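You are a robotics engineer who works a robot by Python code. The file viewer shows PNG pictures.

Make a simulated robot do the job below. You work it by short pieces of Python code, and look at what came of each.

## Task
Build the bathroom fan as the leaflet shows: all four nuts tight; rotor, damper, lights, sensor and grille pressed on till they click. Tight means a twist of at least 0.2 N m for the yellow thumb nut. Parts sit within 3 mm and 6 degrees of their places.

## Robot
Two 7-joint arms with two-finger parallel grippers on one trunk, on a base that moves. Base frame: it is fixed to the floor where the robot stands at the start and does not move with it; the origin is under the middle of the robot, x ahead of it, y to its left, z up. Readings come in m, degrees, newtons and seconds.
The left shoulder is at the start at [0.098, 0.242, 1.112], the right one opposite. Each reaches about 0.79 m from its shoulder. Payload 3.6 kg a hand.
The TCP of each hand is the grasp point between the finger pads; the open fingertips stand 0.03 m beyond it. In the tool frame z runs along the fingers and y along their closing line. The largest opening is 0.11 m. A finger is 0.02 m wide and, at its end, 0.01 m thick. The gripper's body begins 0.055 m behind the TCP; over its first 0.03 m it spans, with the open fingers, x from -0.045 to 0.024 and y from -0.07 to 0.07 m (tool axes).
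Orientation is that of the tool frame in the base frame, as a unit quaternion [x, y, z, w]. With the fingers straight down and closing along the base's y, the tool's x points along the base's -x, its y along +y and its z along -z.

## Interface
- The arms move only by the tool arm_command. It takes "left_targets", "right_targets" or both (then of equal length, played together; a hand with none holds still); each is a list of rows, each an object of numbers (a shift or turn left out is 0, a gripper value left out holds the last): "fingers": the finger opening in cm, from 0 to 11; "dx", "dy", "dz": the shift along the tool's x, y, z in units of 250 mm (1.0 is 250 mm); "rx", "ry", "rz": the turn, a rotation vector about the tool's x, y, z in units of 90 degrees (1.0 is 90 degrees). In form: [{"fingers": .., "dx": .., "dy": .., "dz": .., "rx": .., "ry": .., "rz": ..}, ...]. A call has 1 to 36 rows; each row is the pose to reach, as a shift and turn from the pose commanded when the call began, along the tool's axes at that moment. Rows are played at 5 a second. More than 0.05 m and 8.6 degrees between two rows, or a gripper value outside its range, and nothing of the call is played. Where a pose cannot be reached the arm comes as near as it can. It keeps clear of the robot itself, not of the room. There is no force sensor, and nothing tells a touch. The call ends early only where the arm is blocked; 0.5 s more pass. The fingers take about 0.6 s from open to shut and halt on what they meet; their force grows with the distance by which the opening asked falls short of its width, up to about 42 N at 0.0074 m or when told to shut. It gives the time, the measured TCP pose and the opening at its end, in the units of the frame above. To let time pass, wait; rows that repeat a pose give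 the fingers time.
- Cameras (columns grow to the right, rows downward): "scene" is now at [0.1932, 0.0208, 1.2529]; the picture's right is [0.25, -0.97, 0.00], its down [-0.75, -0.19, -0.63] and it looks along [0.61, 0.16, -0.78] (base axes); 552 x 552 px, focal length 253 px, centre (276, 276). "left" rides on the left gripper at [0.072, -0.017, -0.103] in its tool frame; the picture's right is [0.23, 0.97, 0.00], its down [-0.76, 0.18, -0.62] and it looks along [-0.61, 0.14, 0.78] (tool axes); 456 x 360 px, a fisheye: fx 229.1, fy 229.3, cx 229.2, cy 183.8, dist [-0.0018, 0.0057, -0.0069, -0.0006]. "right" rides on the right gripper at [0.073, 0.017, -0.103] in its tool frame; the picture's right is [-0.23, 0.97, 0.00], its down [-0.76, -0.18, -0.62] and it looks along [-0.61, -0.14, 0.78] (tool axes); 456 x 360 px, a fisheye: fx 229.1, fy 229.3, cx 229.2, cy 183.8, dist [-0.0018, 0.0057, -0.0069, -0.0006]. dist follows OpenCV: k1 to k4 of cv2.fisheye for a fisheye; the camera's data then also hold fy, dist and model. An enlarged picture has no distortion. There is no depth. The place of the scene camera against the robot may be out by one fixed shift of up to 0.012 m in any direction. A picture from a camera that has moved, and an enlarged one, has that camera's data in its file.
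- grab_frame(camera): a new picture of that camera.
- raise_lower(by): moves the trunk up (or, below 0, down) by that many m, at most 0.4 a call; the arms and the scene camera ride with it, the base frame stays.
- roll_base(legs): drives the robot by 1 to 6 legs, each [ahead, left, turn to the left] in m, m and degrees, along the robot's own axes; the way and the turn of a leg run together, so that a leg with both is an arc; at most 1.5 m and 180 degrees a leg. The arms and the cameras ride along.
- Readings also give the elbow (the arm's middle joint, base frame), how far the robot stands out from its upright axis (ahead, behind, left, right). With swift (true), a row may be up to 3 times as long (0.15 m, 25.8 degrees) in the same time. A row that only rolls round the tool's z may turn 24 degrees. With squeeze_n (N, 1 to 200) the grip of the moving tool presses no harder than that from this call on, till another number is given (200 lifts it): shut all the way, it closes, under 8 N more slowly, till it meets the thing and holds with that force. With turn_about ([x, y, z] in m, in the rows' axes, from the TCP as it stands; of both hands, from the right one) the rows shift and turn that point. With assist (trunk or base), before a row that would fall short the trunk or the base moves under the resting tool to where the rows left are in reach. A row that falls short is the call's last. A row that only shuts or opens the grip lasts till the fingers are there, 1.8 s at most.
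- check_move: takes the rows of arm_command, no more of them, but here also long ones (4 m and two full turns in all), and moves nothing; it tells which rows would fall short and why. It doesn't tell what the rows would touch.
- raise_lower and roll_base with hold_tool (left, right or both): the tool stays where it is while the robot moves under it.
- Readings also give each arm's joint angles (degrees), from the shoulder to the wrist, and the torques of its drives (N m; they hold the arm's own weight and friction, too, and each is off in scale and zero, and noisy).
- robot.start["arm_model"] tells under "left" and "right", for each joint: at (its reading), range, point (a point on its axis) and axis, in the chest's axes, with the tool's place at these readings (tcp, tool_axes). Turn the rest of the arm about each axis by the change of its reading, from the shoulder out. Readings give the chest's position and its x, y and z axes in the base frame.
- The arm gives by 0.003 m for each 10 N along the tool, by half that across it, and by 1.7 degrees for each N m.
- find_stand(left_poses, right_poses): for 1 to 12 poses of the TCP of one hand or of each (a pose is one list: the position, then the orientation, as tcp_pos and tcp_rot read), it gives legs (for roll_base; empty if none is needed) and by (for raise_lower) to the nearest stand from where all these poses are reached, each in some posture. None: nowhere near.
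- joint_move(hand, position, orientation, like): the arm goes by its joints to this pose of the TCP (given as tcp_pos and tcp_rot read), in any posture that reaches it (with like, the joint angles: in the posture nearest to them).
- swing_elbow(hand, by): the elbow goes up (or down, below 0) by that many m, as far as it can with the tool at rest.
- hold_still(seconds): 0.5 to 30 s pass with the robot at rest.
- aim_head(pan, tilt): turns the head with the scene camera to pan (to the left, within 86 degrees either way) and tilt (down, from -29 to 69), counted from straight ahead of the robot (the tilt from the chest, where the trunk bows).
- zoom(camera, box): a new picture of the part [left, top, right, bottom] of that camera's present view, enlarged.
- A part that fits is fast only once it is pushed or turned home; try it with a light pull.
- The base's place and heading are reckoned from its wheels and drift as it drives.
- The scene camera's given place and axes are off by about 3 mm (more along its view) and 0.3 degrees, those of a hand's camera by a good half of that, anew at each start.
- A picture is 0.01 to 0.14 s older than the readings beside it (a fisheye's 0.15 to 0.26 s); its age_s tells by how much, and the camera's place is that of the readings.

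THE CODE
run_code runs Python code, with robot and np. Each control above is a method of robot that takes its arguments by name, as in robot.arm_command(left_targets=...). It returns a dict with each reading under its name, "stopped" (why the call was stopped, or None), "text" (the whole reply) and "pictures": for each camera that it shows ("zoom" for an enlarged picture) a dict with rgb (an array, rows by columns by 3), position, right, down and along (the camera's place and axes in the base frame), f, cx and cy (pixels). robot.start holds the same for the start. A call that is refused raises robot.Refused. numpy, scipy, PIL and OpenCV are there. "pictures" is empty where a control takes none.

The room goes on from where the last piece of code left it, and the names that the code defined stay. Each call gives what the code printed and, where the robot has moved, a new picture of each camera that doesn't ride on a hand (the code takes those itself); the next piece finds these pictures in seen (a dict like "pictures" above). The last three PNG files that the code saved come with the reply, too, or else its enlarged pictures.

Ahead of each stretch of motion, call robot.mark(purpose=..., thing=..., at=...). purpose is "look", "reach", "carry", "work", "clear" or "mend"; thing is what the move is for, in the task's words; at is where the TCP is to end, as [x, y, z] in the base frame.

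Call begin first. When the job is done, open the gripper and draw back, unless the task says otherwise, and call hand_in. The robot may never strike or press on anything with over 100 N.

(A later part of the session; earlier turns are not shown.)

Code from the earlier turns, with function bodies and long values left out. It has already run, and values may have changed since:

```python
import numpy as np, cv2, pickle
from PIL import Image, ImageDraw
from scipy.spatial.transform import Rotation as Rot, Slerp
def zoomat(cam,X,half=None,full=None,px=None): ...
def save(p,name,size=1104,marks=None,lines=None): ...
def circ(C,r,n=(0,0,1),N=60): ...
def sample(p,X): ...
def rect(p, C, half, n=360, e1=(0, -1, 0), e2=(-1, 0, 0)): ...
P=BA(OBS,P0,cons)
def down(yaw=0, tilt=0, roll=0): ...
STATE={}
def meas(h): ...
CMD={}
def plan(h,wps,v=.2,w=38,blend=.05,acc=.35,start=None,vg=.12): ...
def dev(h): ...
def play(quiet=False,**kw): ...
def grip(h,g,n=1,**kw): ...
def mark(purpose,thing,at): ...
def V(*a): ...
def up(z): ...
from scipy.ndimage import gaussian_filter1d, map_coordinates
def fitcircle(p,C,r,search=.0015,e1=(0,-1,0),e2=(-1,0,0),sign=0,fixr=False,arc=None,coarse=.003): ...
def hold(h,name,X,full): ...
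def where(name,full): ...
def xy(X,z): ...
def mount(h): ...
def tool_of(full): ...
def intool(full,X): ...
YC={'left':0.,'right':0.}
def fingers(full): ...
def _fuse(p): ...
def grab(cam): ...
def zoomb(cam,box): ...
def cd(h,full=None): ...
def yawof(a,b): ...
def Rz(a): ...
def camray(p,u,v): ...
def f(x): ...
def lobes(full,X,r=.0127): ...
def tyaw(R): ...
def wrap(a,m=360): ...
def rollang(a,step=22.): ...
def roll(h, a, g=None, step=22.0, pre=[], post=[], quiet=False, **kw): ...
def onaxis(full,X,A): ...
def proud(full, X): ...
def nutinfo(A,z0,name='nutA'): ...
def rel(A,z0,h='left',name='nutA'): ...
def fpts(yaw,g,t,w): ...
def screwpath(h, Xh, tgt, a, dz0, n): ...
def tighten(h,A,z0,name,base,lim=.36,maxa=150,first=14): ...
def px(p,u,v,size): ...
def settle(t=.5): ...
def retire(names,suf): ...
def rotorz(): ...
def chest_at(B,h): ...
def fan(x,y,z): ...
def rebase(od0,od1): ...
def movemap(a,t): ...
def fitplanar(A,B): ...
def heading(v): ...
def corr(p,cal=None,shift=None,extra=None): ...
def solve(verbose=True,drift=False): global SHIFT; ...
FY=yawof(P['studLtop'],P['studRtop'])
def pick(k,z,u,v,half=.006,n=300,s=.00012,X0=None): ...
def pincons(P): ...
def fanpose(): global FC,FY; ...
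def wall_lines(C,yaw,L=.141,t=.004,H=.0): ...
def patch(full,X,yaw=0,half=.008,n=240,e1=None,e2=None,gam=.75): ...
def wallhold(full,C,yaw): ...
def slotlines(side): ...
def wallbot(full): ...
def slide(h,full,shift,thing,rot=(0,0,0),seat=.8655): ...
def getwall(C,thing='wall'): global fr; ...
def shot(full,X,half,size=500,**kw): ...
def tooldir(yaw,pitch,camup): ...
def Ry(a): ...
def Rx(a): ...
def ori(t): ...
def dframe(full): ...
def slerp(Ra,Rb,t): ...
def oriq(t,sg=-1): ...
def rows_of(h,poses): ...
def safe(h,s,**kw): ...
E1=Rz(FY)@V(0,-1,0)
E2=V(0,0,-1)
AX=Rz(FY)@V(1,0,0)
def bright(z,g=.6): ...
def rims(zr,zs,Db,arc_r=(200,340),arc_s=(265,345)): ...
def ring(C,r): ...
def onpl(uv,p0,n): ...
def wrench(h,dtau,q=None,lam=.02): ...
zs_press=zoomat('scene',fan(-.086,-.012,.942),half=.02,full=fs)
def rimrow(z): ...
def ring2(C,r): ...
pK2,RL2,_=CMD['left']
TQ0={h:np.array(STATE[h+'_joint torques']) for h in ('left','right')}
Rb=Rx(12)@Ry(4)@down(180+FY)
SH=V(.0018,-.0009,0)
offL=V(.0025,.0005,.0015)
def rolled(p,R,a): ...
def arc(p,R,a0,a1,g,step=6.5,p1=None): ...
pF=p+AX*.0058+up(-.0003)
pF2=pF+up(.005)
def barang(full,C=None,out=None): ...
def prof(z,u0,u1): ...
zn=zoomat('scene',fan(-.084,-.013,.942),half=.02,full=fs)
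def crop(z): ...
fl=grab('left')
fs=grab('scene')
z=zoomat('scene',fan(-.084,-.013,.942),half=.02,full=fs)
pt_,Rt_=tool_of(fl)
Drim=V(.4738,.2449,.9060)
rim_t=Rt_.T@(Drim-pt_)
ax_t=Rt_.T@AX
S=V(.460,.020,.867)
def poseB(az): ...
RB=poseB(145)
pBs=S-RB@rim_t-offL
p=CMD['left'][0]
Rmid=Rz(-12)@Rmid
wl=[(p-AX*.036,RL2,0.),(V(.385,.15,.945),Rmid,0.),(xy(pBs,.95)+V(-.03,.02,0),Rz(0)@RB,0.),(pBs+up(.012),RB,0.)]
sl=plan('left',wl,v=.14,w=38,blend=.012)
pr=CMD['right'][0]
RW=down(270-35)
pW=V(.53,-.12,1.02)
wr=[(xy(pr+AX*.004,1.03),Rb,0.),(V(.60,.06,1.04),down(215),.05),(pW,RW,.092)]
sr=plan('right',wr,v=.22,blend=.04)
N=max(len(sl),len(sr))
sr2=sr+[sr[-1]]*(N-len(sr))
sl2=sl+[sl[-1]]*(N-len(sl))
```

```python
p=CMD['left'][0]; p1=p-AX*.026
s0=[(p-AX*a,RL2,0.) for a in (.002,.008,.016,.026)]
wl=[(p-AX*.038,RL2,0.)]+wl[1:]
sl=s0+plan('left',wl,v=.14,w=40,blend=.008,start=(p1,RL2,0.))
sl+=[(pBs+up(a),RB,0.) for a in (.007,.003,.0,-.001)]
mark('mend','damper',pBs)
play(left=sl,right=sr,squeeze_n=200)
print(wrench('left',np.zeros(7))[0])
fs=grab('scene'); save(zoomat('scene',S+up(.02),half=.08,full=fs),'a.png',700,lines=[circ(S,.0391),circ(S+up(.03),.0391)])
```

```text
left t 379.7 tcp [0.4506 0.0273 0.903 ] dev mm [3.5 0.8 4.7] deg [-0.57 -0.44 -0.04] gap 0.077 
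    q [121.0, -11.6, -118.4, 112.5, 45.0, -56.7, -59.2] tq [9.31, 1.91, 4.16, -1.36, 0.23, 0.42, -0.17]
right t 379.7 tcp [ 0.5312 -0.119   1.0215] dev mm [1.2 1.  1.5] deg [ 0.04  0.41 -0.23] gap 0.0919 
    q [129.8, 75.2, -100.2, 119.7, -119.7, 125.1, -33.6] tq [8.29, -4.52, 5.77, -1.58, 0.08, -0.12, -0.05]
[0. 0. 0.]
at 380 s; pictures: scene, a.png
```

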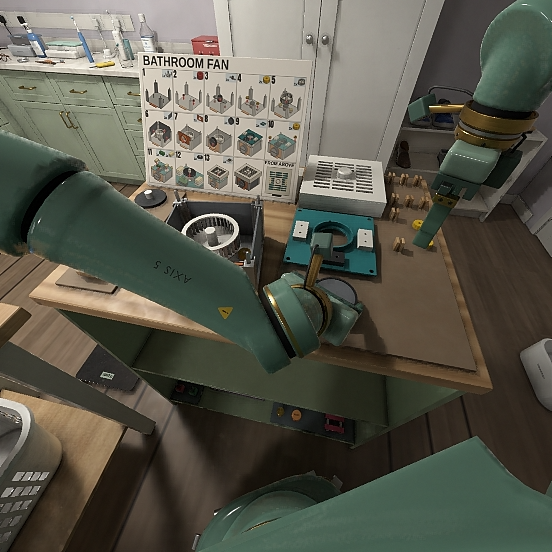

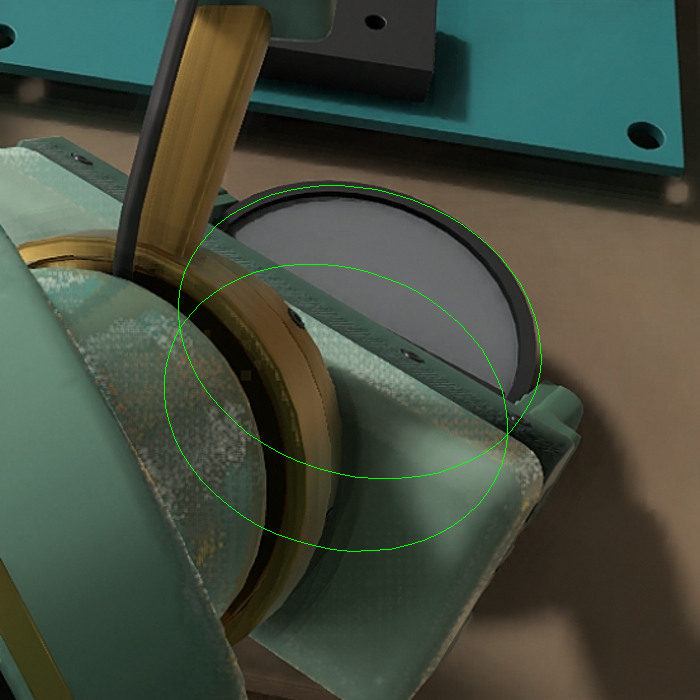

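```python
p=CMD['left'][0]+up(.002); pw_=V(.36,.13,.975)
mark('clear','damper',pw_)
sl=[(p,RB,.092)]+plan('left',[(p-RB[:,2]*.05,RB,.092),(pw_,RB,.092)],v=.16,start=(p,RB,.092),blend=.02)
safe('left',sl); settle()
fs=grab('scene'); zD=zoomat('scene',S+up(.03),half=.06,full=fs)
X,rr,q=fitcircle(zD,S+up(.03),.0391,.0008,coarse=.004); print(X,rr,q)
X2,rr2,q2=fitcircle(zD,X,.0356,.0006,coarse=.001); print(X2,rr2,q2)
def barflat(z,X):
    t=np.linspace(-.03,.03,61); best=[]
    for a in np.arange(0,180,.25):
        u=Rz(a)@V(1,0,0); v=Rz(a)@V(0,1,0)
        f=lambda o: sample(z,(X+t[:,None]*u+o*v)[None]).astype(float).mean()
        best.append((f(.0045)+f(-.0045)+f(.003)+f(-.003)-f(.0015)-f(-.0015)-2*f(0),a))
    return max(best)[1]
print('bar',barflat(zD,X)); save(zD,'a.png',700,lines=[circ(X,.0391),circ(X-up(.03),.0391)])
```

```text
left t 382.0 tcp [0.3607 0.1301 0.9762] dev mm [0.7 0.1 1.2] deg [ 0.06 -0.48  0.02] gap 0.0917 
    q [135.2, 8.8, -114.5, 143.7, 50.5, -64.2, -53.7] tq [11.03, 2.9, 5.35, -2.77, -0.37, -0.07, -0.15]
[0.4611 0.021  0.897 ] 0.03899441084861271 0.04498980483791172
[0.461 0.021 0.897] 0.03578654944991814 0.0477645064239501
bar 54.25
at 382 s; pictures: scene, a.png
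```

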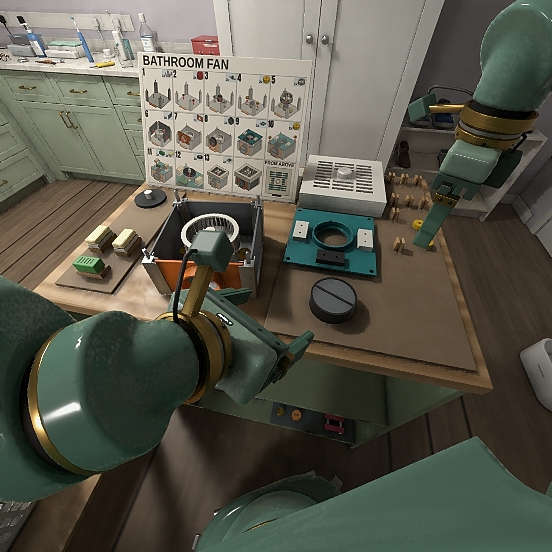

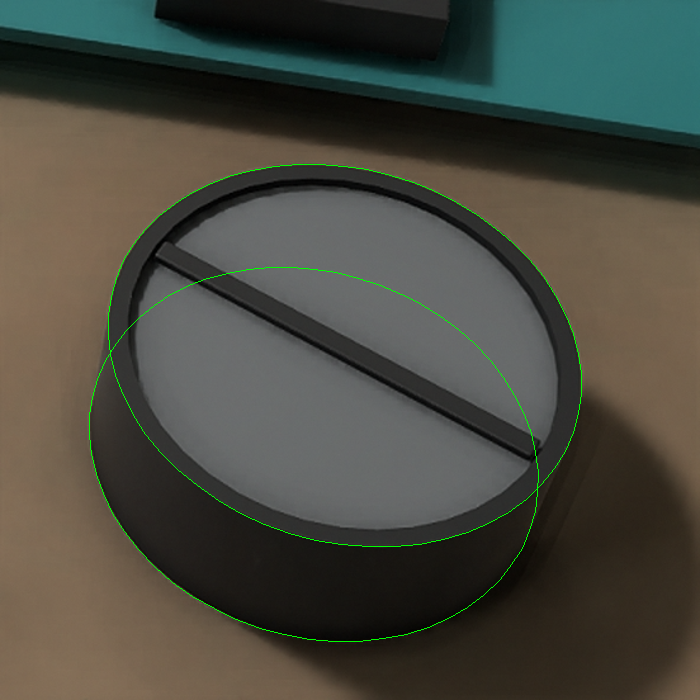

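```python
Dm=X.copy(); offR=V(.0015,.0005,.001)
Rg=down(234.25); pg=xy(Dm,.912)-offR
mark('mend','damper',pg)
safe('right',plan('right',[(pg+up(.04),Rg,.094),(pg,Rg,.094)],v=.16,blend=.025))
grip('right',0.,squeeze_n=15,quiet=True)
play(right=[(pg+up(.003),Rg,0.)],quiet=True)
roll('right',180,step=20)
R2=CMD['right'][1]
play(right=[(pg+up(.0),R2,0.),(pg+up(-.0003),R2,0.),(pg,R2,.094)],quiet=True)
Rb=Rx(12)@Ry(4)@down(180+FY); pb=fan(.0858+.0095+.003,0,.915)+SH-Rb[:,2]*.03-V(.0022,-.0005,.0005)
mark('reach','base',pb)
wr=[(xy(pg,.96),R2,.094),(V(.55,.10,1.035),down(120),.05),(xy(pb+V(.004,0,0),1.025),Rb,0.),(xy(pb+V(.003,0,0),.97),Rb,0.),(pb,Rb,0.)]
sr=plan('right',wr,v=.2,blend=.02); print(len(sr))
safe('right',sr,squeeze_n=200); settle()
fs=grab('scene'); zD=zoomat('scene',S+up(.03),half=.06,full=fs)
X,rr,q=fitcircle(zD,Dm,.0391,.0008,coarse=.006); print(X,rr,q); bar=barflat(zD,X); print('bar',bar); save(zD,'a.png',600,lines=[circ(X,.0391)])
```

```text
right t 384.5 tcp [0.4605 0.0191 0.9121] dev mm [ 0.9 -1.4  1.1] deg [-0.31  0.36 -0.15] gap 0.0943 
    q [107.1, 53.2, -97.4, 130.8, -122.3, 103.3, 10.8] tq [11.12, -0.42, 5.58, 0.22, 0.06, -0.19, -0.02]
right t 389.3 tcp [0.4625 0.0212 0.9153] dev mm [2.9 0.7 1.3] deg [ 0.05  0.41 -0.09] gap 0.0772 
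    q [78.7, 50.2, -64.2, 130.8, -145.4, 132.6, 173.4] tq [11.67, 1.24, 4.92, 1.11, 0.13, -0.16, -0.11]
23
right t 395.4 tcp [0.6596 0.2363 0.9431] dev mm [ 0.1 -1.4 -0.7] deg [ 0.06  0.36 -0.18] gap 0.0002 
    q [101.9, 7.4, -83.5, 43.8, -117.4, 104.4, 23.4] tq [18.85, -0.45, 4.11, 0.39, 0.24, -0.14, -0.13]
[0.4608 0.0192 0.897 ] 0.03898791533327151 0.027111391734218872
bar 59.5
at 396 s; pictures: scene, a.png
```

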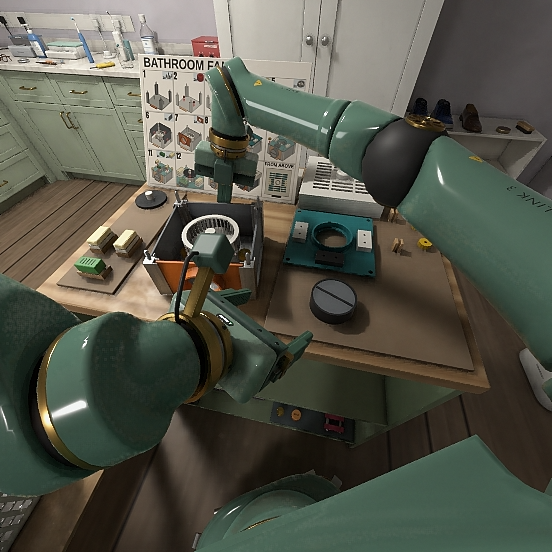

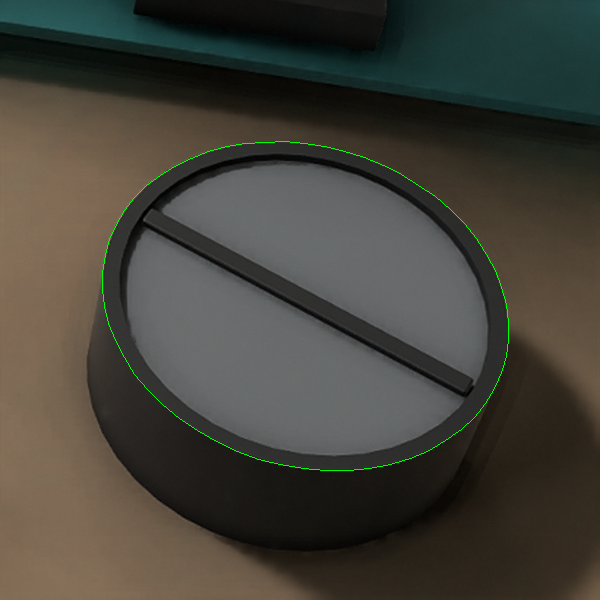

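```python
def barflat(z,X):
    t=np.linspace(-.03,.03,61); best=[]
    for a in np.arange(30,80,.25):
        u=Rz(a)@V(1,0,0); v=Rz(a)@V(0,1,0); o=np.linspace(-.006,.006,61)
        pr=sample(z,X+t[None,:,None]*u+o[:,None,None]*v).astype(float).mean((1,2))
        best.append(((np.diff(pr)**2).sum(),a))
    return max(best)[1]
bar=barflat(zD,X); print(bar,STATE['right_elbow'],STATE['left_elbow'])
Dm=X.copy()
```

```text
57.0 [0.489, -0.0228, 1.1146] [0.2769, 0.4473, 1.2638]
at 396 s; pictures: none, as the robot has not moved
```

```python
ax_t=V(-.7674,0,.6412); rim_t=V(-.0179,YC['left'],.0313)
RB=poseB(147); pBs=xy(Dm,.867)-RB@rim_t-V(.002,.0005,.0015)
mark('mend','damper',pBs)
safe('left',plan('left',[(pBs-RB[:,2]*.05,RB,.092),(pBs,RB,.092)],v=.13,blend=.02))
grip('left',0.,squeeze_n=200); settle()
fl=grab('left'); cd('left',fl); fs=grab('scene')
zl=zoomat('left',Dm,half=.055,full=fl); Xl,rr,q=fitcircle(zl,Dm,.0391,.0008,coarse=.003); print('left',Xl,rr,q)
zs=zoomat('scene',Dm,half=.06,full=fs); Xs,rr,q=fitcircle(zs,Dm,.0391,.0006,coarse=.003,fixr=True,arc=(230,360)); print('scene',Xs,rr,q)
print('bar',barflat(zl,Xl),'closing dir',yawof(tool_of(fl)[1][:,1]) if callable(yawof) else 0)
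print('in tool',intool(fl,xy(Xl,.867)))
save(zl,'a.png',700,lines=[circ(Xl,.0391)]); save(zs,'b.png',600,lines=[circ(Xs,.0391)])
```

```text
left t 398.5 tcp [0.4519 0.0261 0.902 ] dev mm [3.8 0.8 2.7] deg [-0.1  -0.36 -0.21] gap 0.0917 
    q [120.3, -12.9, -118.5, 111.5, 46.7, -58.8, -56.7] tq [12.47, 3.61, 6.67, -2.7, -0.39, -0.14, -0.1]
left t 399.6 tcp [0.4517 0.025  0.9032] dev mm [ 3.6 -0.3  3.9] deg [-0.2  -0.33 -0.26] gap 0.0769 
    q [120.2, -13.0, -118.5, 111.2, 46.8, -58.6, -56.8] tq [12.18, 3.66, 6.02, -2.73, -0.32, -0.18, -0.07]
  fused tcp [0.4518 0.024  0.9027] dev [ 3.7  -1.28  3.43] [-0.19 -0.3  -0.23]
left [0.4611 0.0181 0.897 ] 0.03939439537443606 0.0473550326008575
scene [0.461 0.019 0.897] 0.0391 0.057156909862730795
Traceback (most recent call last):
  File "code165", line 9, in <module>
    print('bar',barflat(zl,Xl),'closing dir',yawof(tool_of(fl)[1][:,1]) if callable(yawof) else 0)
                                             ~~~~~^^^^^^^^^^^^^^^^^^^^^
TypeError: yawof() missing 1 required positional argument: 'b'
at 400 s; pictures: scene, 1282_zoom.png, 1283_zoom.png
```

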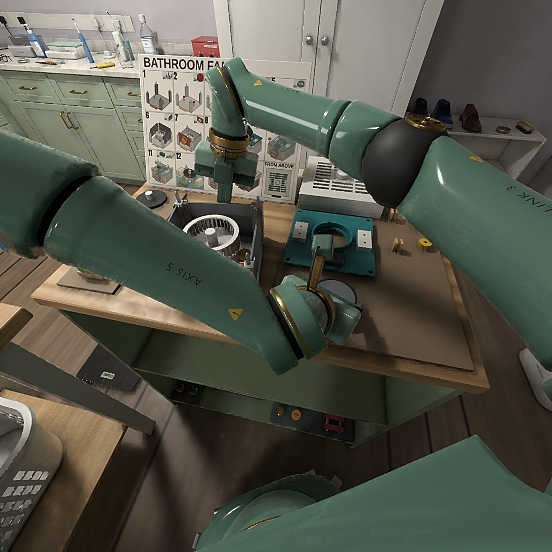

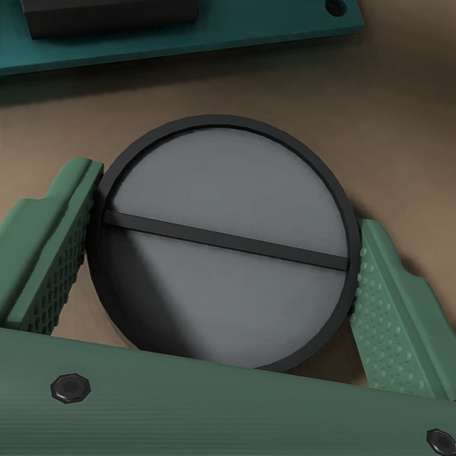

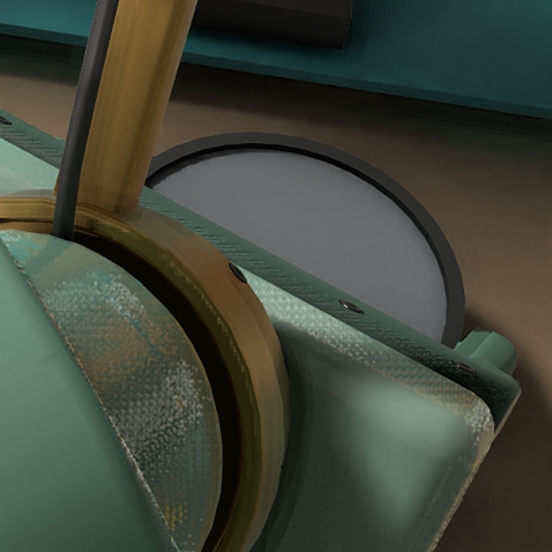

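```python
bl=barflat(zl,Xl); pt_,Rt_=tool_of(fl); print('bar',bl,'closing',np.degrees(np.arctan2(Rt_[1,1],Rt_[0,1])))
cam=corr(fl)['position']; Xf=cam+(Xl-cam)*39.1/39.39; print(Xf,intool(fl,Xf-up(.03)))
hold('left','df',Xf,fl); hold('left','db',Xf-up(.03),fl); hold('left','dy',Xf+Rz(bl)@V(.035,0,0),fl)
rim_t=intool(fl,Xf-up(.03)); ax_t=Rt_.T@V(0,0,-1); y_t=Rt_.T@(Rz(bl)@V(1,0,0)); y_t*=np.sign(y_t[1]); print(ax_t,y_t)
AX2=Rz(FY+.15)@V(1,0,0); Y2=Rz(FY+.15)@V(0,1,0)
Rw=np.stack([AX2,Y2,np.cross(AX2,Y2)],1)@np.stack([ax_t,y_t,np.cross(ax_t,y_t)],1).T   # wanted true tool orientation
RL3=Rot.from_rotvec(np.radians([0,.25,-.1])).as_matrix()@Rw
print(RL3[:,2],np.degrees(Rot.from_matrix(RL3@RL2.T).as_rotvec()))
Dt=P['duct']+SH+V(0,-.0005,.0002)          # collar tip, as the left camera saw the damper at good entries
pE=Dt-Rw@rim_t-V(.0025,.0006,.0012)        # commanded pose with the rim at the collar's tip
p=CMD['left'][0]
wl=[(p+up(.02),RB,0.),(xy(p,.95)+V(-.03,.02,0),RB,0.),(V(.385,.15,.945),Rz(-12)@RL3@Rz(75),0.),(pE-AX*.022,RL3,0.),(pE-AX*.006,RL3,0.)]
sl=plan('left',wl,v=.13,w=40,blend=.01); print(len(sl),pE)
mark('carry','damper',pE)
safe('left',sl); settle(); fl=grab('left'); cd('left',fl); print(dframe(fl),(where('db',fl)-Dt)*1000)
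fs=grab('scene'); zs=zoomat('scene',Dt+up(.02),half=.05,full=fs); Db=where('db',fl)
save(zs,'a.png',800,lines=[ring(Db,.0391),ring(Dt,.035)])
```

```text
bar 57.0 closing -123.23374688176352
[0.4609 0.0184 0.8979] [-0.02   -0.0003  0.0304]
[-0.7713  0.      0.6364] [0.0026 1.     0.0031]
[ 0.6331  0.0002 -0.7741] [-0.1522  0.1305  0.8095]
31 [0.4182 0.2442 0.9161]
left t 407.2 tcp [0.4145 0.245  0.9185] dev mm [2.3 0.8 2.4] deg [-0.12 -0.24 -0.05] gap 0.0769 
    q [116.0, 20.8, -111.8, 135.4, 72.7, -90.5, 132.1] tq [12.32, 1.63, 6.17, -1.27, -0.56, -0.14, -0.1]
  fused tcp [0.4148 0.2452 0.9184] dev [2.54 1.   2.32] [ 0.04 -0.21  0.02]
(array([0.4196, 0.2449, 0.9077]), array([ 1.    , -0.0044, -0.0008]), array([-0.0044, -1.    , -0.0007])) [-5.9594  0.4005  1.0942]
at 408 s; pictures: scene, a.png
```

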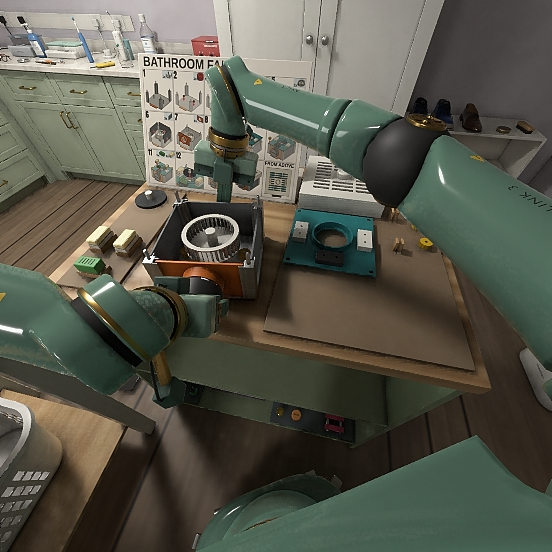

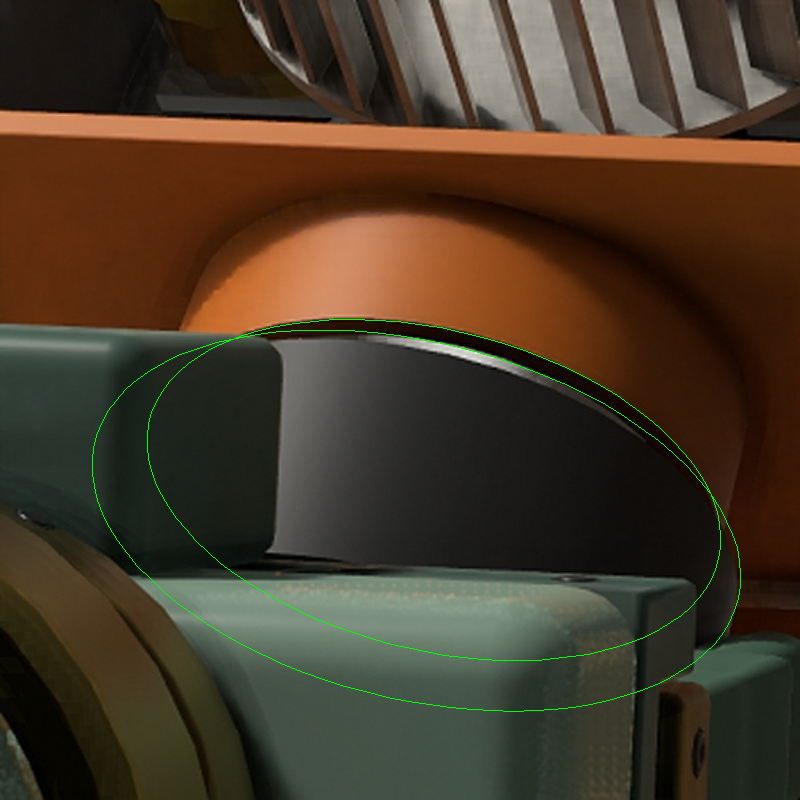

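```python
T=tool_of(fl)[0]; C=T+V(.0055,-.0005,-.0125)
barang(fl,C=C,out='a.png')
z=zoomat('left',C,half=.055,full=fl)
for r_,sr_ in ((.0391,.0012),(.0356,.0008)):
    Xo,rr,q=fitcircle(z,C,r_,sr_,e1=V(0,-1,0),e2=V(0,0,-1),coarse=.004); cam=corr(fl)['position']; print(r_,np.round((Xo-C)*1000,2),round(rr*1000,2),q,'scaled',cam+(Xo-cam)*r_/rr)
# collar and rim from the scene camera
A_,_,q=fitcircle(zs,Dt,.035,.001,e1=E1,e2=E2,coarse=.002,fixr=True,arc=(215,350)); print('collar',np.round((A_-Dt)*1000,2),q)
for dx in (0,-.001,-.002,-.003):
    B0=Db+AX*dx; B_,_,q=fitcircle(zs,B0+up(-.002-dx*1.1),.0391,.0006,e1=E1,e2=E2,coarse=.001,fixr=True,arc=(275,350)); print(dx,'rim',B_,np.round((B_-A_)*1000,2),q)
Image.fromarray(rect(zs,B_,.045,800,E1,E2)).save('b.png')
```

```text
face [0.  0.1 2.2] r 35.49 bar angle 3.0
0.0391 [0.   0.22 1.51] 39.27 0.048728297605331615 scaled [0.4197 0.2448 0.9076]
0.0356 [0.   0.07 2.16] 35.47 0.0668024220431573 scaled [0.4207 0.2448 0.9079]
collar [0.   0.34 0.13] 0.049369491916556305
0 rim [0.4496 0.2455 0.9059] [-5.96  0.77 -0.8 ] 0.05193428868569688
-0.001 rim [0.4486 0.2451 0.9072] [-6.96  0.31  0.49] 0.045736349218564586
-0.002 rim [0.4476 0.2446 0.9085] [-7.96 -0.11  1.79] 0.042531542801953946
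-0.003 rim [0.4466 0.2442 0.9098] [-8.96 -0.53  3.09] 0.04350644625394808
at 408 s; pictures: a.png, b.png
```

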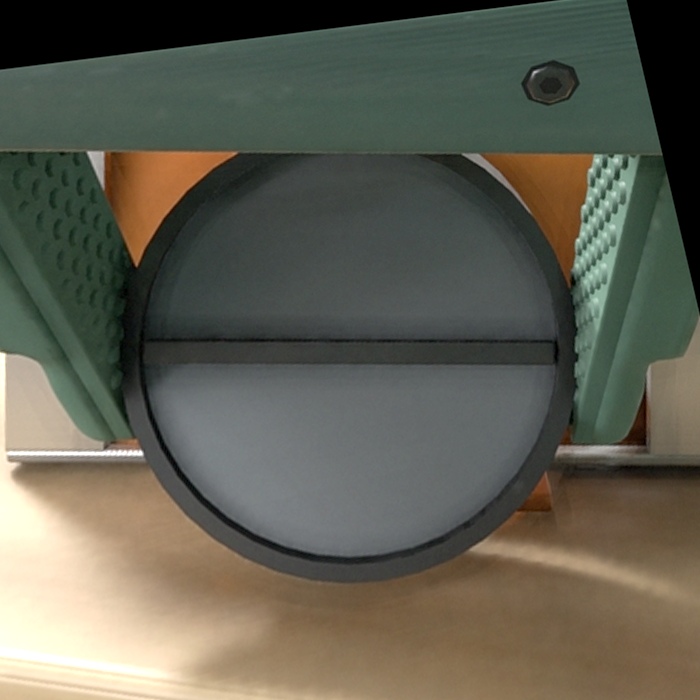

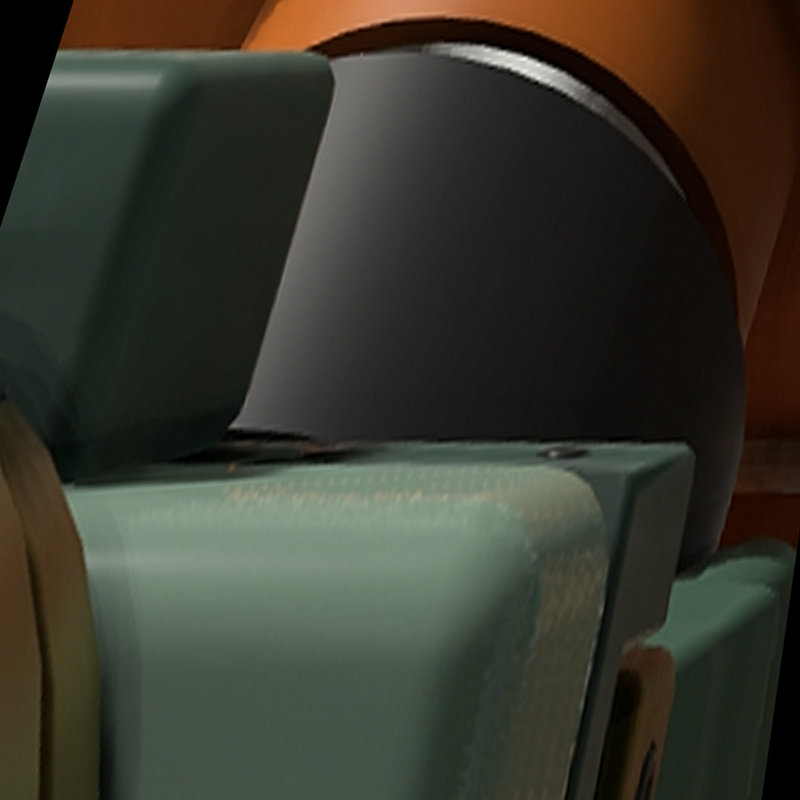

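```python
TQ0={h:np.array(STATE[h+'_joint torques']) for h in ('left','right')}
p=CMD['left'][0]+V(0,-.0002,-.0007)
mark('work','damper',p+AX*.028)
play(left=[(p+AX*a,RL3,0.) for a in (.002,.005,.008,.011,.013)],quiet=True)
W=wrench('left',np.array(STATE['left_joint torques'])-TQ0['left'])[0]; print('entry',meas('left')[0],W)
assert W[0]<6
pH=p+AX*.0280; DL=AX*.0135+up(-.002); DR=-AX*.012; pr0=pb-AX*.001
ts=(.15,.35,.55,.75,.9,1)
play(left=[(p+AX*a,RL3,0.) for a in (.017,.022,.026,.028)]+[(pH+DL*t,RL3,0.) for t in ts],right=[(pb,Rb,0.)]*3+[(pr0,Rb,0.)]+[(pr0+DR*t,Rb,0.) for t in ts])
print({h:wrench(h,np.array(STATE[h+'_joint torques'])-TQ0[h])[:2] for h in TQ0})
fs=grab('scene'); z=zoomat('scene',fan(-.084,-.013,.942),half=.02,full=fs); print('press',rimrow(z)); save(z,'a.png',600)
p2=CMD['left'][0]; pn=pH+AX*.0015; pr=CMD['right'][0]
play(left=[(p2+(pn-p2)*t,RL3,0.) for t in (.3,.65,.9,1)],right=[(pr+(pb-pr)*t,Rb,0.) for t in (.25,.55,.8,1)],quiet=True)
print({h:wrench(h,np.array(STATE[h+'_joint torques'])-TQ0[h])[:2] for h in TQ0})
grip('left',0.,squeeze_n=4,quiet=True); m1=meas('left')[0]
p=CMD['left'][0]; mark('work','damper',p-AX*.0055)
play(left=[(p-AX*.0055*t,RL3,0.) for t in (.25,.5,.75,1)])
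print(wrench('left',np.array(STATE['left_joint torques'])-TQ0['left']),(meas('left')[0]-m1)*1000)
fs=grab('scene'); z=zoomat('scene',fan(-.084,-.013,.942),half=.02,full=fs); print('pull',rimrow(z)); save(z,'b.png',600)
```

```text
entry [0.4277 0.2443 0.9166] [0.1 2.7 2.9]
left t 411.6 tcp [0.4413 0.2443 0.9171] dev mm [-12.4   0.5   3.7] deg [ 0.03  0.63 -0.12] gap 0.0769 
    q [114.9, 20.3, -110.6, 129.0, 73.4, -86.5, 125.1] tq [16.5, 2.48, 8.63, -12.34, -4.6, -1.65, -0.09]
right t 411.6 tcp [0.6573 0.2362 0.945 ] dev mm [10.8 -1.6  1.2] deg [ 0.05 -1.76 -0.75] gap 0.0002 
    q [101.9, 10.2, -83.2, 50.8, -119.1, 102.8, 28.6] tq [13.62, -9.36, 4.7, 8.18, 5.13, 4.99, -0.03]
{'left': (array([36.1, -4.5, -6.8]), array([-0.04,  0.37, -0.06])), 'right': (array([-35.1,  -7.4,   0.1]), array([ 0.67, -0.44, -0.15]))}
press ([np.float64(265.2), np.float64(268.5), np.float64(272.8), np.float64(284.8)], np.float64(214.1))
{'left': (array([ 7.6, -3.4,  0.3]), array([ 0.01,  0.18, -0.  ])), 'right': (array([6.5, 5.6, 1.1]), array([-1.04,  1.25,  0.36]))}
left t 414.4 tcp [0.4414 0.2445 0.9176] dev mm [5.2 0.6 2.2] deg [ 0.1  -0.49  0.02] gap 0.0776 
    q [114.7, 20.4, -110.8, 130.3, 72.0, -88.0, 127.2] tq [11.53, -0.86, 6.02, 0.34, 0.04, 0.52, -0.06]
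(array([-3.7, -3.8, -1.9]), array([ 0.16, -0.11,  0.15]), array([ 0.02, -0.  , -0.01, -0.  , -0.  ,  0.  , -0.  ])) [0.1 0.2 0.5]
pull ([np.float64(251.1), np.float64(251.1), np.float64(252.2), np.float64(254.3)], np.float64(219.6))
at 414 s; pictures: scene, a.png, b.png
```

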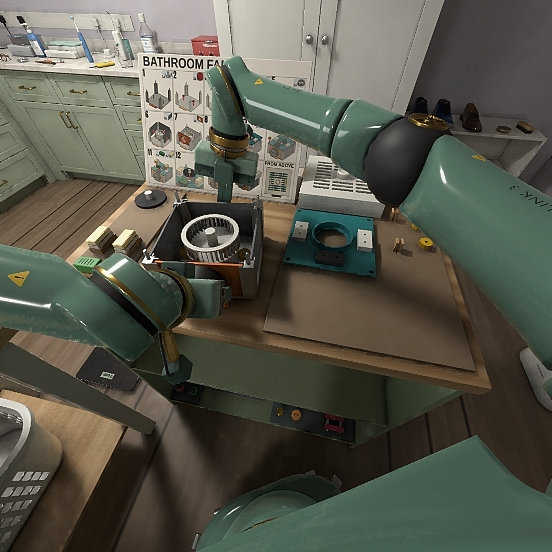

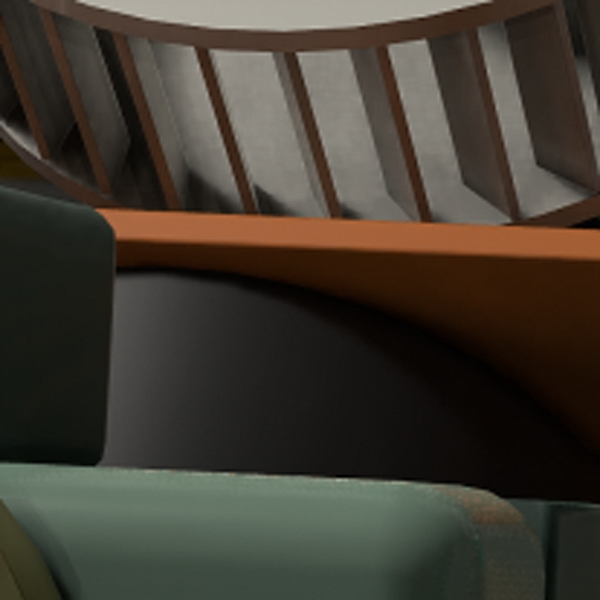

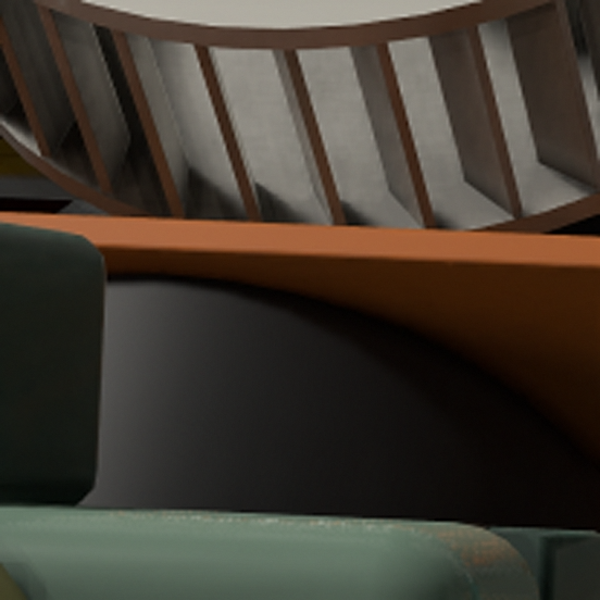

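```python
p=CMD['left'][0]; mark('work','damper',p-AX*.002)
play(left=[(p-AX*.002*t,RL3,0.) for t in (.5,1)])
print(wrench('left',np.array(STATE['left_joint torques'])-TQ0['left']),(meas('left')[0]-m1)*1000)
fs=grab('scene'); z=zoomat('scene',fan(-.084,-.013,.942),half=.02,full=fs); print('pull',rimrow(z)); save(z,'b.png',600)
```

```text
left t 415.1 tcp [0.4357 0.2444 0.9172] dev mm [1.5 0.5 1.8] deg [ 0.1  -0.35  0.02] gap 0.0776 
    q [114.8, 20.4, -110.9, 131.0, 72.2, -88.3, 127.7] tq [13.47, 1.3, 6.47, -1.64, -0.51, -0.19, -0.04]
(array([0.5, 1.2, 1.3]), array([-0.18,  0.2 , -0.11]), array([-0.11,  0.02,  0.03,  0.  ,  0.  , -0.  , -0.  ])) [-5.6  0.1  0.1]
pull ([np.float64(309.8), np.float64(297.8), np.float64(251.1), np.float64(251.1)], np.float64(216.3))
at 415 s; pictures: scene, b.png
```

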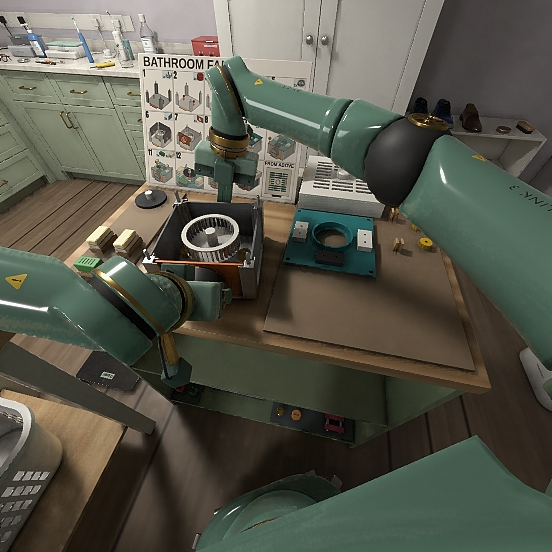

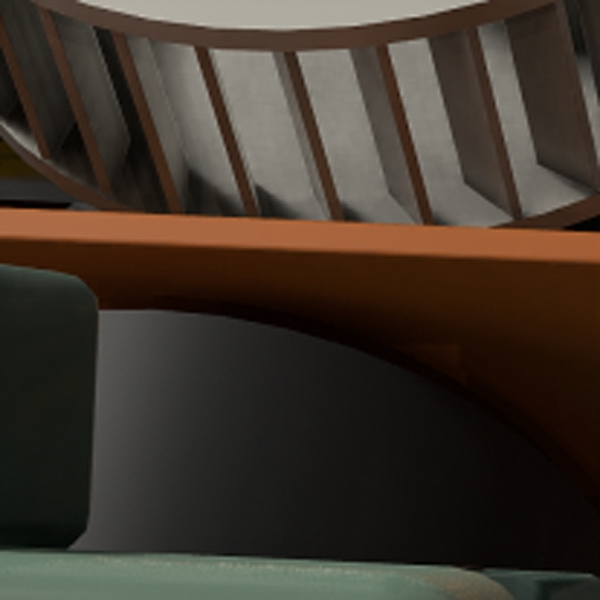

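```python
grip('left',0.,squeeze_n=200,quiet=True)
p=CMD['left'][0]; mG=meas('left')[0]; pc=p-AX*.034; pe=p-AX*.0195
mark('mend','damper',pe)
s=plan('left',[(pc,RL3,0.)],v=.07)+plan('left',[(pe,RL3,0.)],v=.05,start=(pc,RL3,0.))
safe('left',s); settle(); fl=grab('left'); cd('left',fl); print('gripped at',mG)
TQ0={h:np.array(STATE[h+'_joint torques']) for h in ('left','right')}
```

```text
left t 417.7 tcp [0.4182 0.2451 0.9173] dev mm [3.5 1.1 1.9] deg [ 0.1  -0.35  0.02] gap 0.0767 
    q [116.0, 20.4, -112.1, 134.9, 72.3, -90.4, 132.1] tq [13.08, 0.51, 6.36, -1.59, -0.5, -0.14, -0.02]
  fused tcp [0.4177 0.2446 0.9171] dev [2.96 0.66 1.7 ] [ 0.08 -0.35 -0.03]
gripped at [0.436  0.2449 0.9169]
at 418 s; pictures: scene
```

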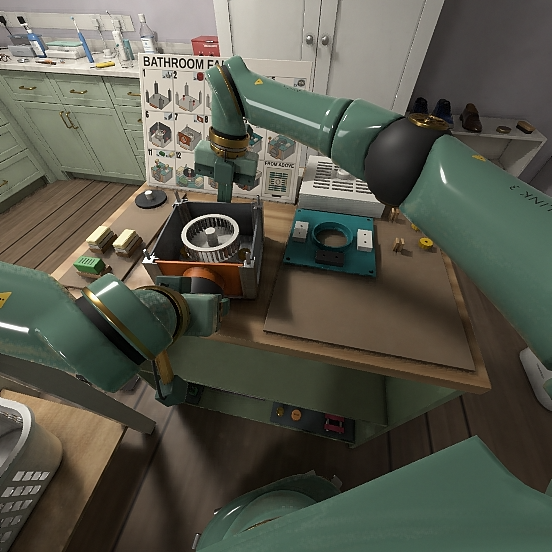

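```python
p=CMD['left'][0]
mark('work','damper',p+AX*.0245)
play(left=[(p+AX*a,RL3,0.) for a in (.001,.003,.006,.009)],quiet=True)
W=wrench('left',np.array(STATE['left_joint torques'])-TQ0['left'])[0]; print('entry',meas('left')[0],W)
assert W[0]<6
pH=p+AX*.0245; DL=AX*.0125+up(-.0015); DR=-AX*.011; pr0=pb-AX*.001
ts=(.15,.35,.55,.75,.9,1)
play(left=[(p+AX*a,RL3,0.) for a in (.013,.018,.0225,.0245)]+[(pH+DL*t,RL3,0.) for t in ts],right=[(pb,Rb,0.)]*3+[(pr0,Rb,0.)]+[(pr0+DR*t,Rb,0.) for t in ts])
print({h:wrench(h,np.array(STATE[h+'_joint torques'])-TQ0[h])[:2] for h in TQ0})
p2=CMD['left'][0]; pn=pH+AX*.002; pr=CMD['right'][0]
play(left=[(p2+(pn-p2)*t,RL3,0.) for t in (.25,.55,.8,.95,1)],right=[(pr+(pb-pr)*t,Rb,0.) for t in (.25,.5,.75,.9,1)],quiet=True)
print({h:wrench(h,np.array(STATE[h+'_joint torques'])-TQ0[h])[:2] for h in TQ0},dev('left')[0])
grip('left',0.,squeeze_n=3,quiet=True); m1=meas('left')[0]; print('dev',dev('left')[0])
def state():
    global fs,z
    fs=grab('scene'); z=zoomat('scene',fan(-.084,-.013,.942),half=.02,full=fs)
    c,n=prof(z,.26,.28); rb=(c[:,0]-c[:,2])/(c.sum(1)+10); d=gaussian_filter1d(rb,1.2,order=1); a,b=int(.42*n),int(.56*n); a2,b2=int(.3*n),int(.39*n)
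    rim=(a+d[a:b].argmin())*600/n; wl_=(a2+d[a2:b2].argmax())*600/n
    W=wrench('left',np.array(STATE['left_joint torques'])-TQ0['left'])[0]; dv=dev('left')[0]
    print('rim-wall %.1f wall %.1f'%(rim-wl_,wl_),'dev',np.round(dv,1),'F',W); return rim-wl_,wl_,dv[0],W[0]
state()
p=CMD['left'][0]; mark('work','damper',p-AX*.004)
play(left=[(p-AX*.0015,RL3,0.),(p-AX*.003,RL3,0.)],quiet=True); state(); save(z,'a.png',600)
```

```text
entry [0.4261 0.2455 0.9182] [ 0.1 -1.5  0. ]
left t 421.7 tcp [0.4422 0.2447 0.9171] dev mm [-9.5  0.9  3.2] deg [-0.12  0.38 -0.05] gap 0.0767 
    q [115.1, 20.2, -110.9, 129.2, 73.0, -86.5, 125.6] tq [16.65, 2.03, 8.77, -10.32, -4.02, -1.49, -0.13]
right t 421.7 tcp [0.6562 0.236  0.9461] dev mm [ 8.7 -1.8  2.3] deg [-0.06 -1.66 -0.62] gap 0.0002 
    q [102.0, 10.1, -83.4, 50.4, -118.8, 103.0, 28.2] tq [14.37, -7.97, 5.23, 7.09, 4.32, 3.96, -0.08]
{'left': (array([28.5, -4. , -3.7]), array([ 0.05,  0.16, -0.05])), 'right': (array([-32.1,  -8.4,   0.4]), array([ 1.14, -0.99, -0.18]))}
{'left': (array([ 4.9, -5.5, -1.9]), array([0.52, 0.04, 0.5 ])), 'right': (array([5.1, 3.9, 0.8]), array([-0.82,  0.92,  0.33]))} [0.6683 0.8689 1.487 ]
dev [0.8683 0.8689 1.487 ]
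rim-wall 58.7 wall 209.8 dev [0.9 0.9 1.5] F [ 5.3 -4.2  0. ]
rim-wall 58.7 wall 216.3 dev [ 2.8 -0.1  2.1] F [ 0.  -1.7 -1. ]
at 425 s; pictures: scene, a.png
```

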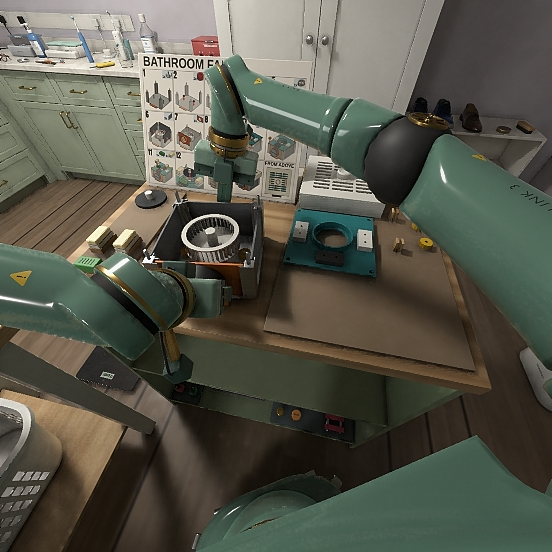

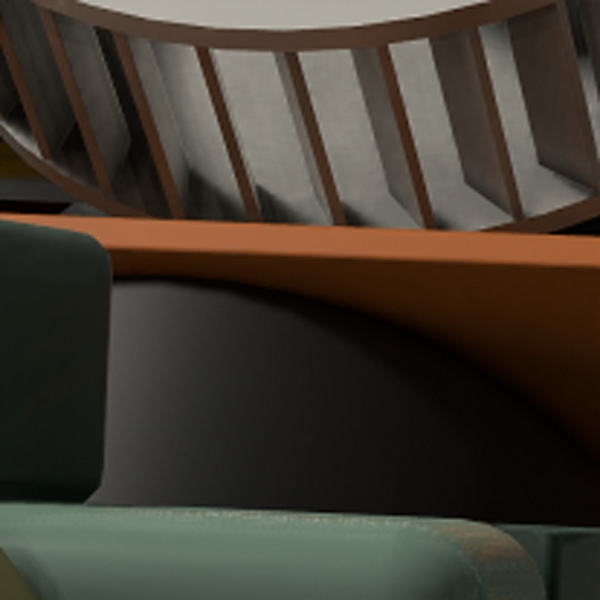

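```python
p=CMD['left'][0]
play(left=[(p-AX*.0015,RL3,0.)],quiet=True); state(); save(z,'a.png',600); print(meas('left')[0])
```

```text
rim-wall 59.8 wall 216.3 dev [ 3.9 -0.1  2.2] F [-5.9  0.1 -1.2]
[0.4406 0.2438 0.9176]
at 425 s; pictures: scene, a.png
```

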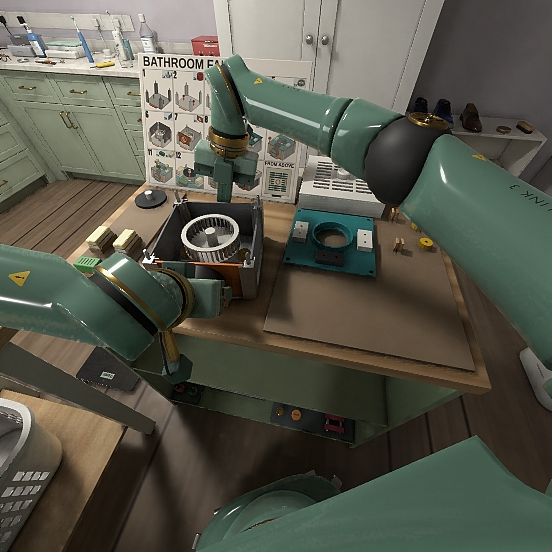

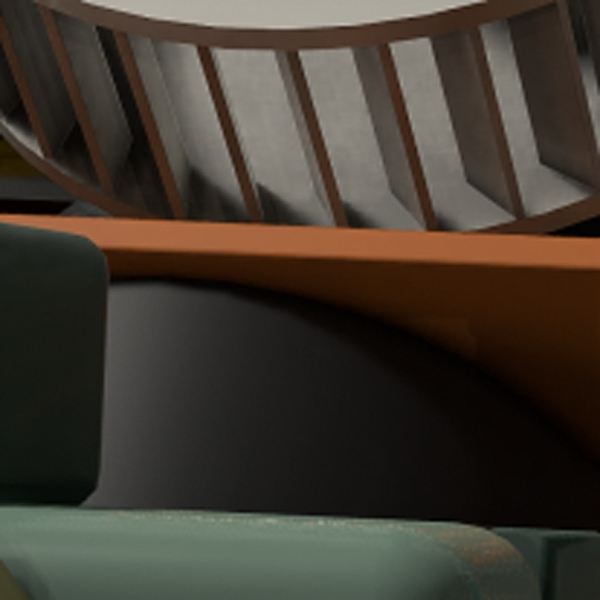

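```python
p=CMD['left'][0]+AX*.001
pWL=V(.465,.535,1.03); RWL=down(-8)
sl=[(p,RL3,.09)]+plan('left',[(p-AX*.028+up(.03),RL3,.09),(V(.41,.40,1.02),slerp(RL3,RWL,.6),.075),(pWL,RWL,.06)],v=.18,start=(p,RL3,.09),blend=.02)
CC=np.mean([P[k] for k in ('covFR','covFL','covBR','covBL')],0); print(CC)
Rcv=down(180-9.3+45); pr=CMD['right'][0]
sr=[(pr,Rb,0.)]+plan('right',[(xy(pr+AX*.004,1.02),Rb,0.),(xy(CC,1.02)+V(0,.0,0),Rcv,.10)],v=.18,blend=.02)
N=max(len(sl),len(sr)); sr2=sr+[sr[-1]]*(N-len(sr)); sl2=sl+[sl[-1]]*(N-len(sl))
t=robot.check_move(left_targets=rows_of('left',sl2),right_targets=rows_of('right',sr2))['text']; print(t); assert 'every' in t
mark('reach','cover',xy(CC,1.02))
play(left=sl,right=sr,squeeze_n=200); settle()
fs=grab('scene'); fr=grab('right'); fl=grab('left'); state()
barang(fs,out='b.png')
save(fr,'a.png',900); save(fl,'c.png',900)
```

```text
[0.6247 0.0064 0.8816]
every row is in reach
left t 428.5 tcp [0.4632 0.5362 1.0322] dev mm [-1.8  1.2  2.2] deg [-0.23  0.02 -0.02] gap 0.0606 
    q [127.0, 42.4, -107.8, 81.5, 144.3, -111.9, 45.1] tq [15.85, -1.49, 7.08, -2.98, -0.01, 0.29, -0.04]
right t 428.5 tcp [0.6255 0.0053 1.019 ] dev mm [ 0.8 -1.1 -1. ] deg [ 0.15  0.65 -0.06] gap 0.0997 
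    q [118.2, 47.1, -94.3, 91.2, -119.3, 119.5, -11.8] tq [14.97, -1.01, 6.02, -0.72, 0.04, -0.02, -0.01]
rim-wall 58.7 wall 217.4 dev [-1.7  1.   2.2] F [11.8  0.7  6.1]
face [ 0.   0.2 -0.4] r 35.65 bar angle -3.75
at 429 s; pictures: scene, b.png, a.png, c.png
```

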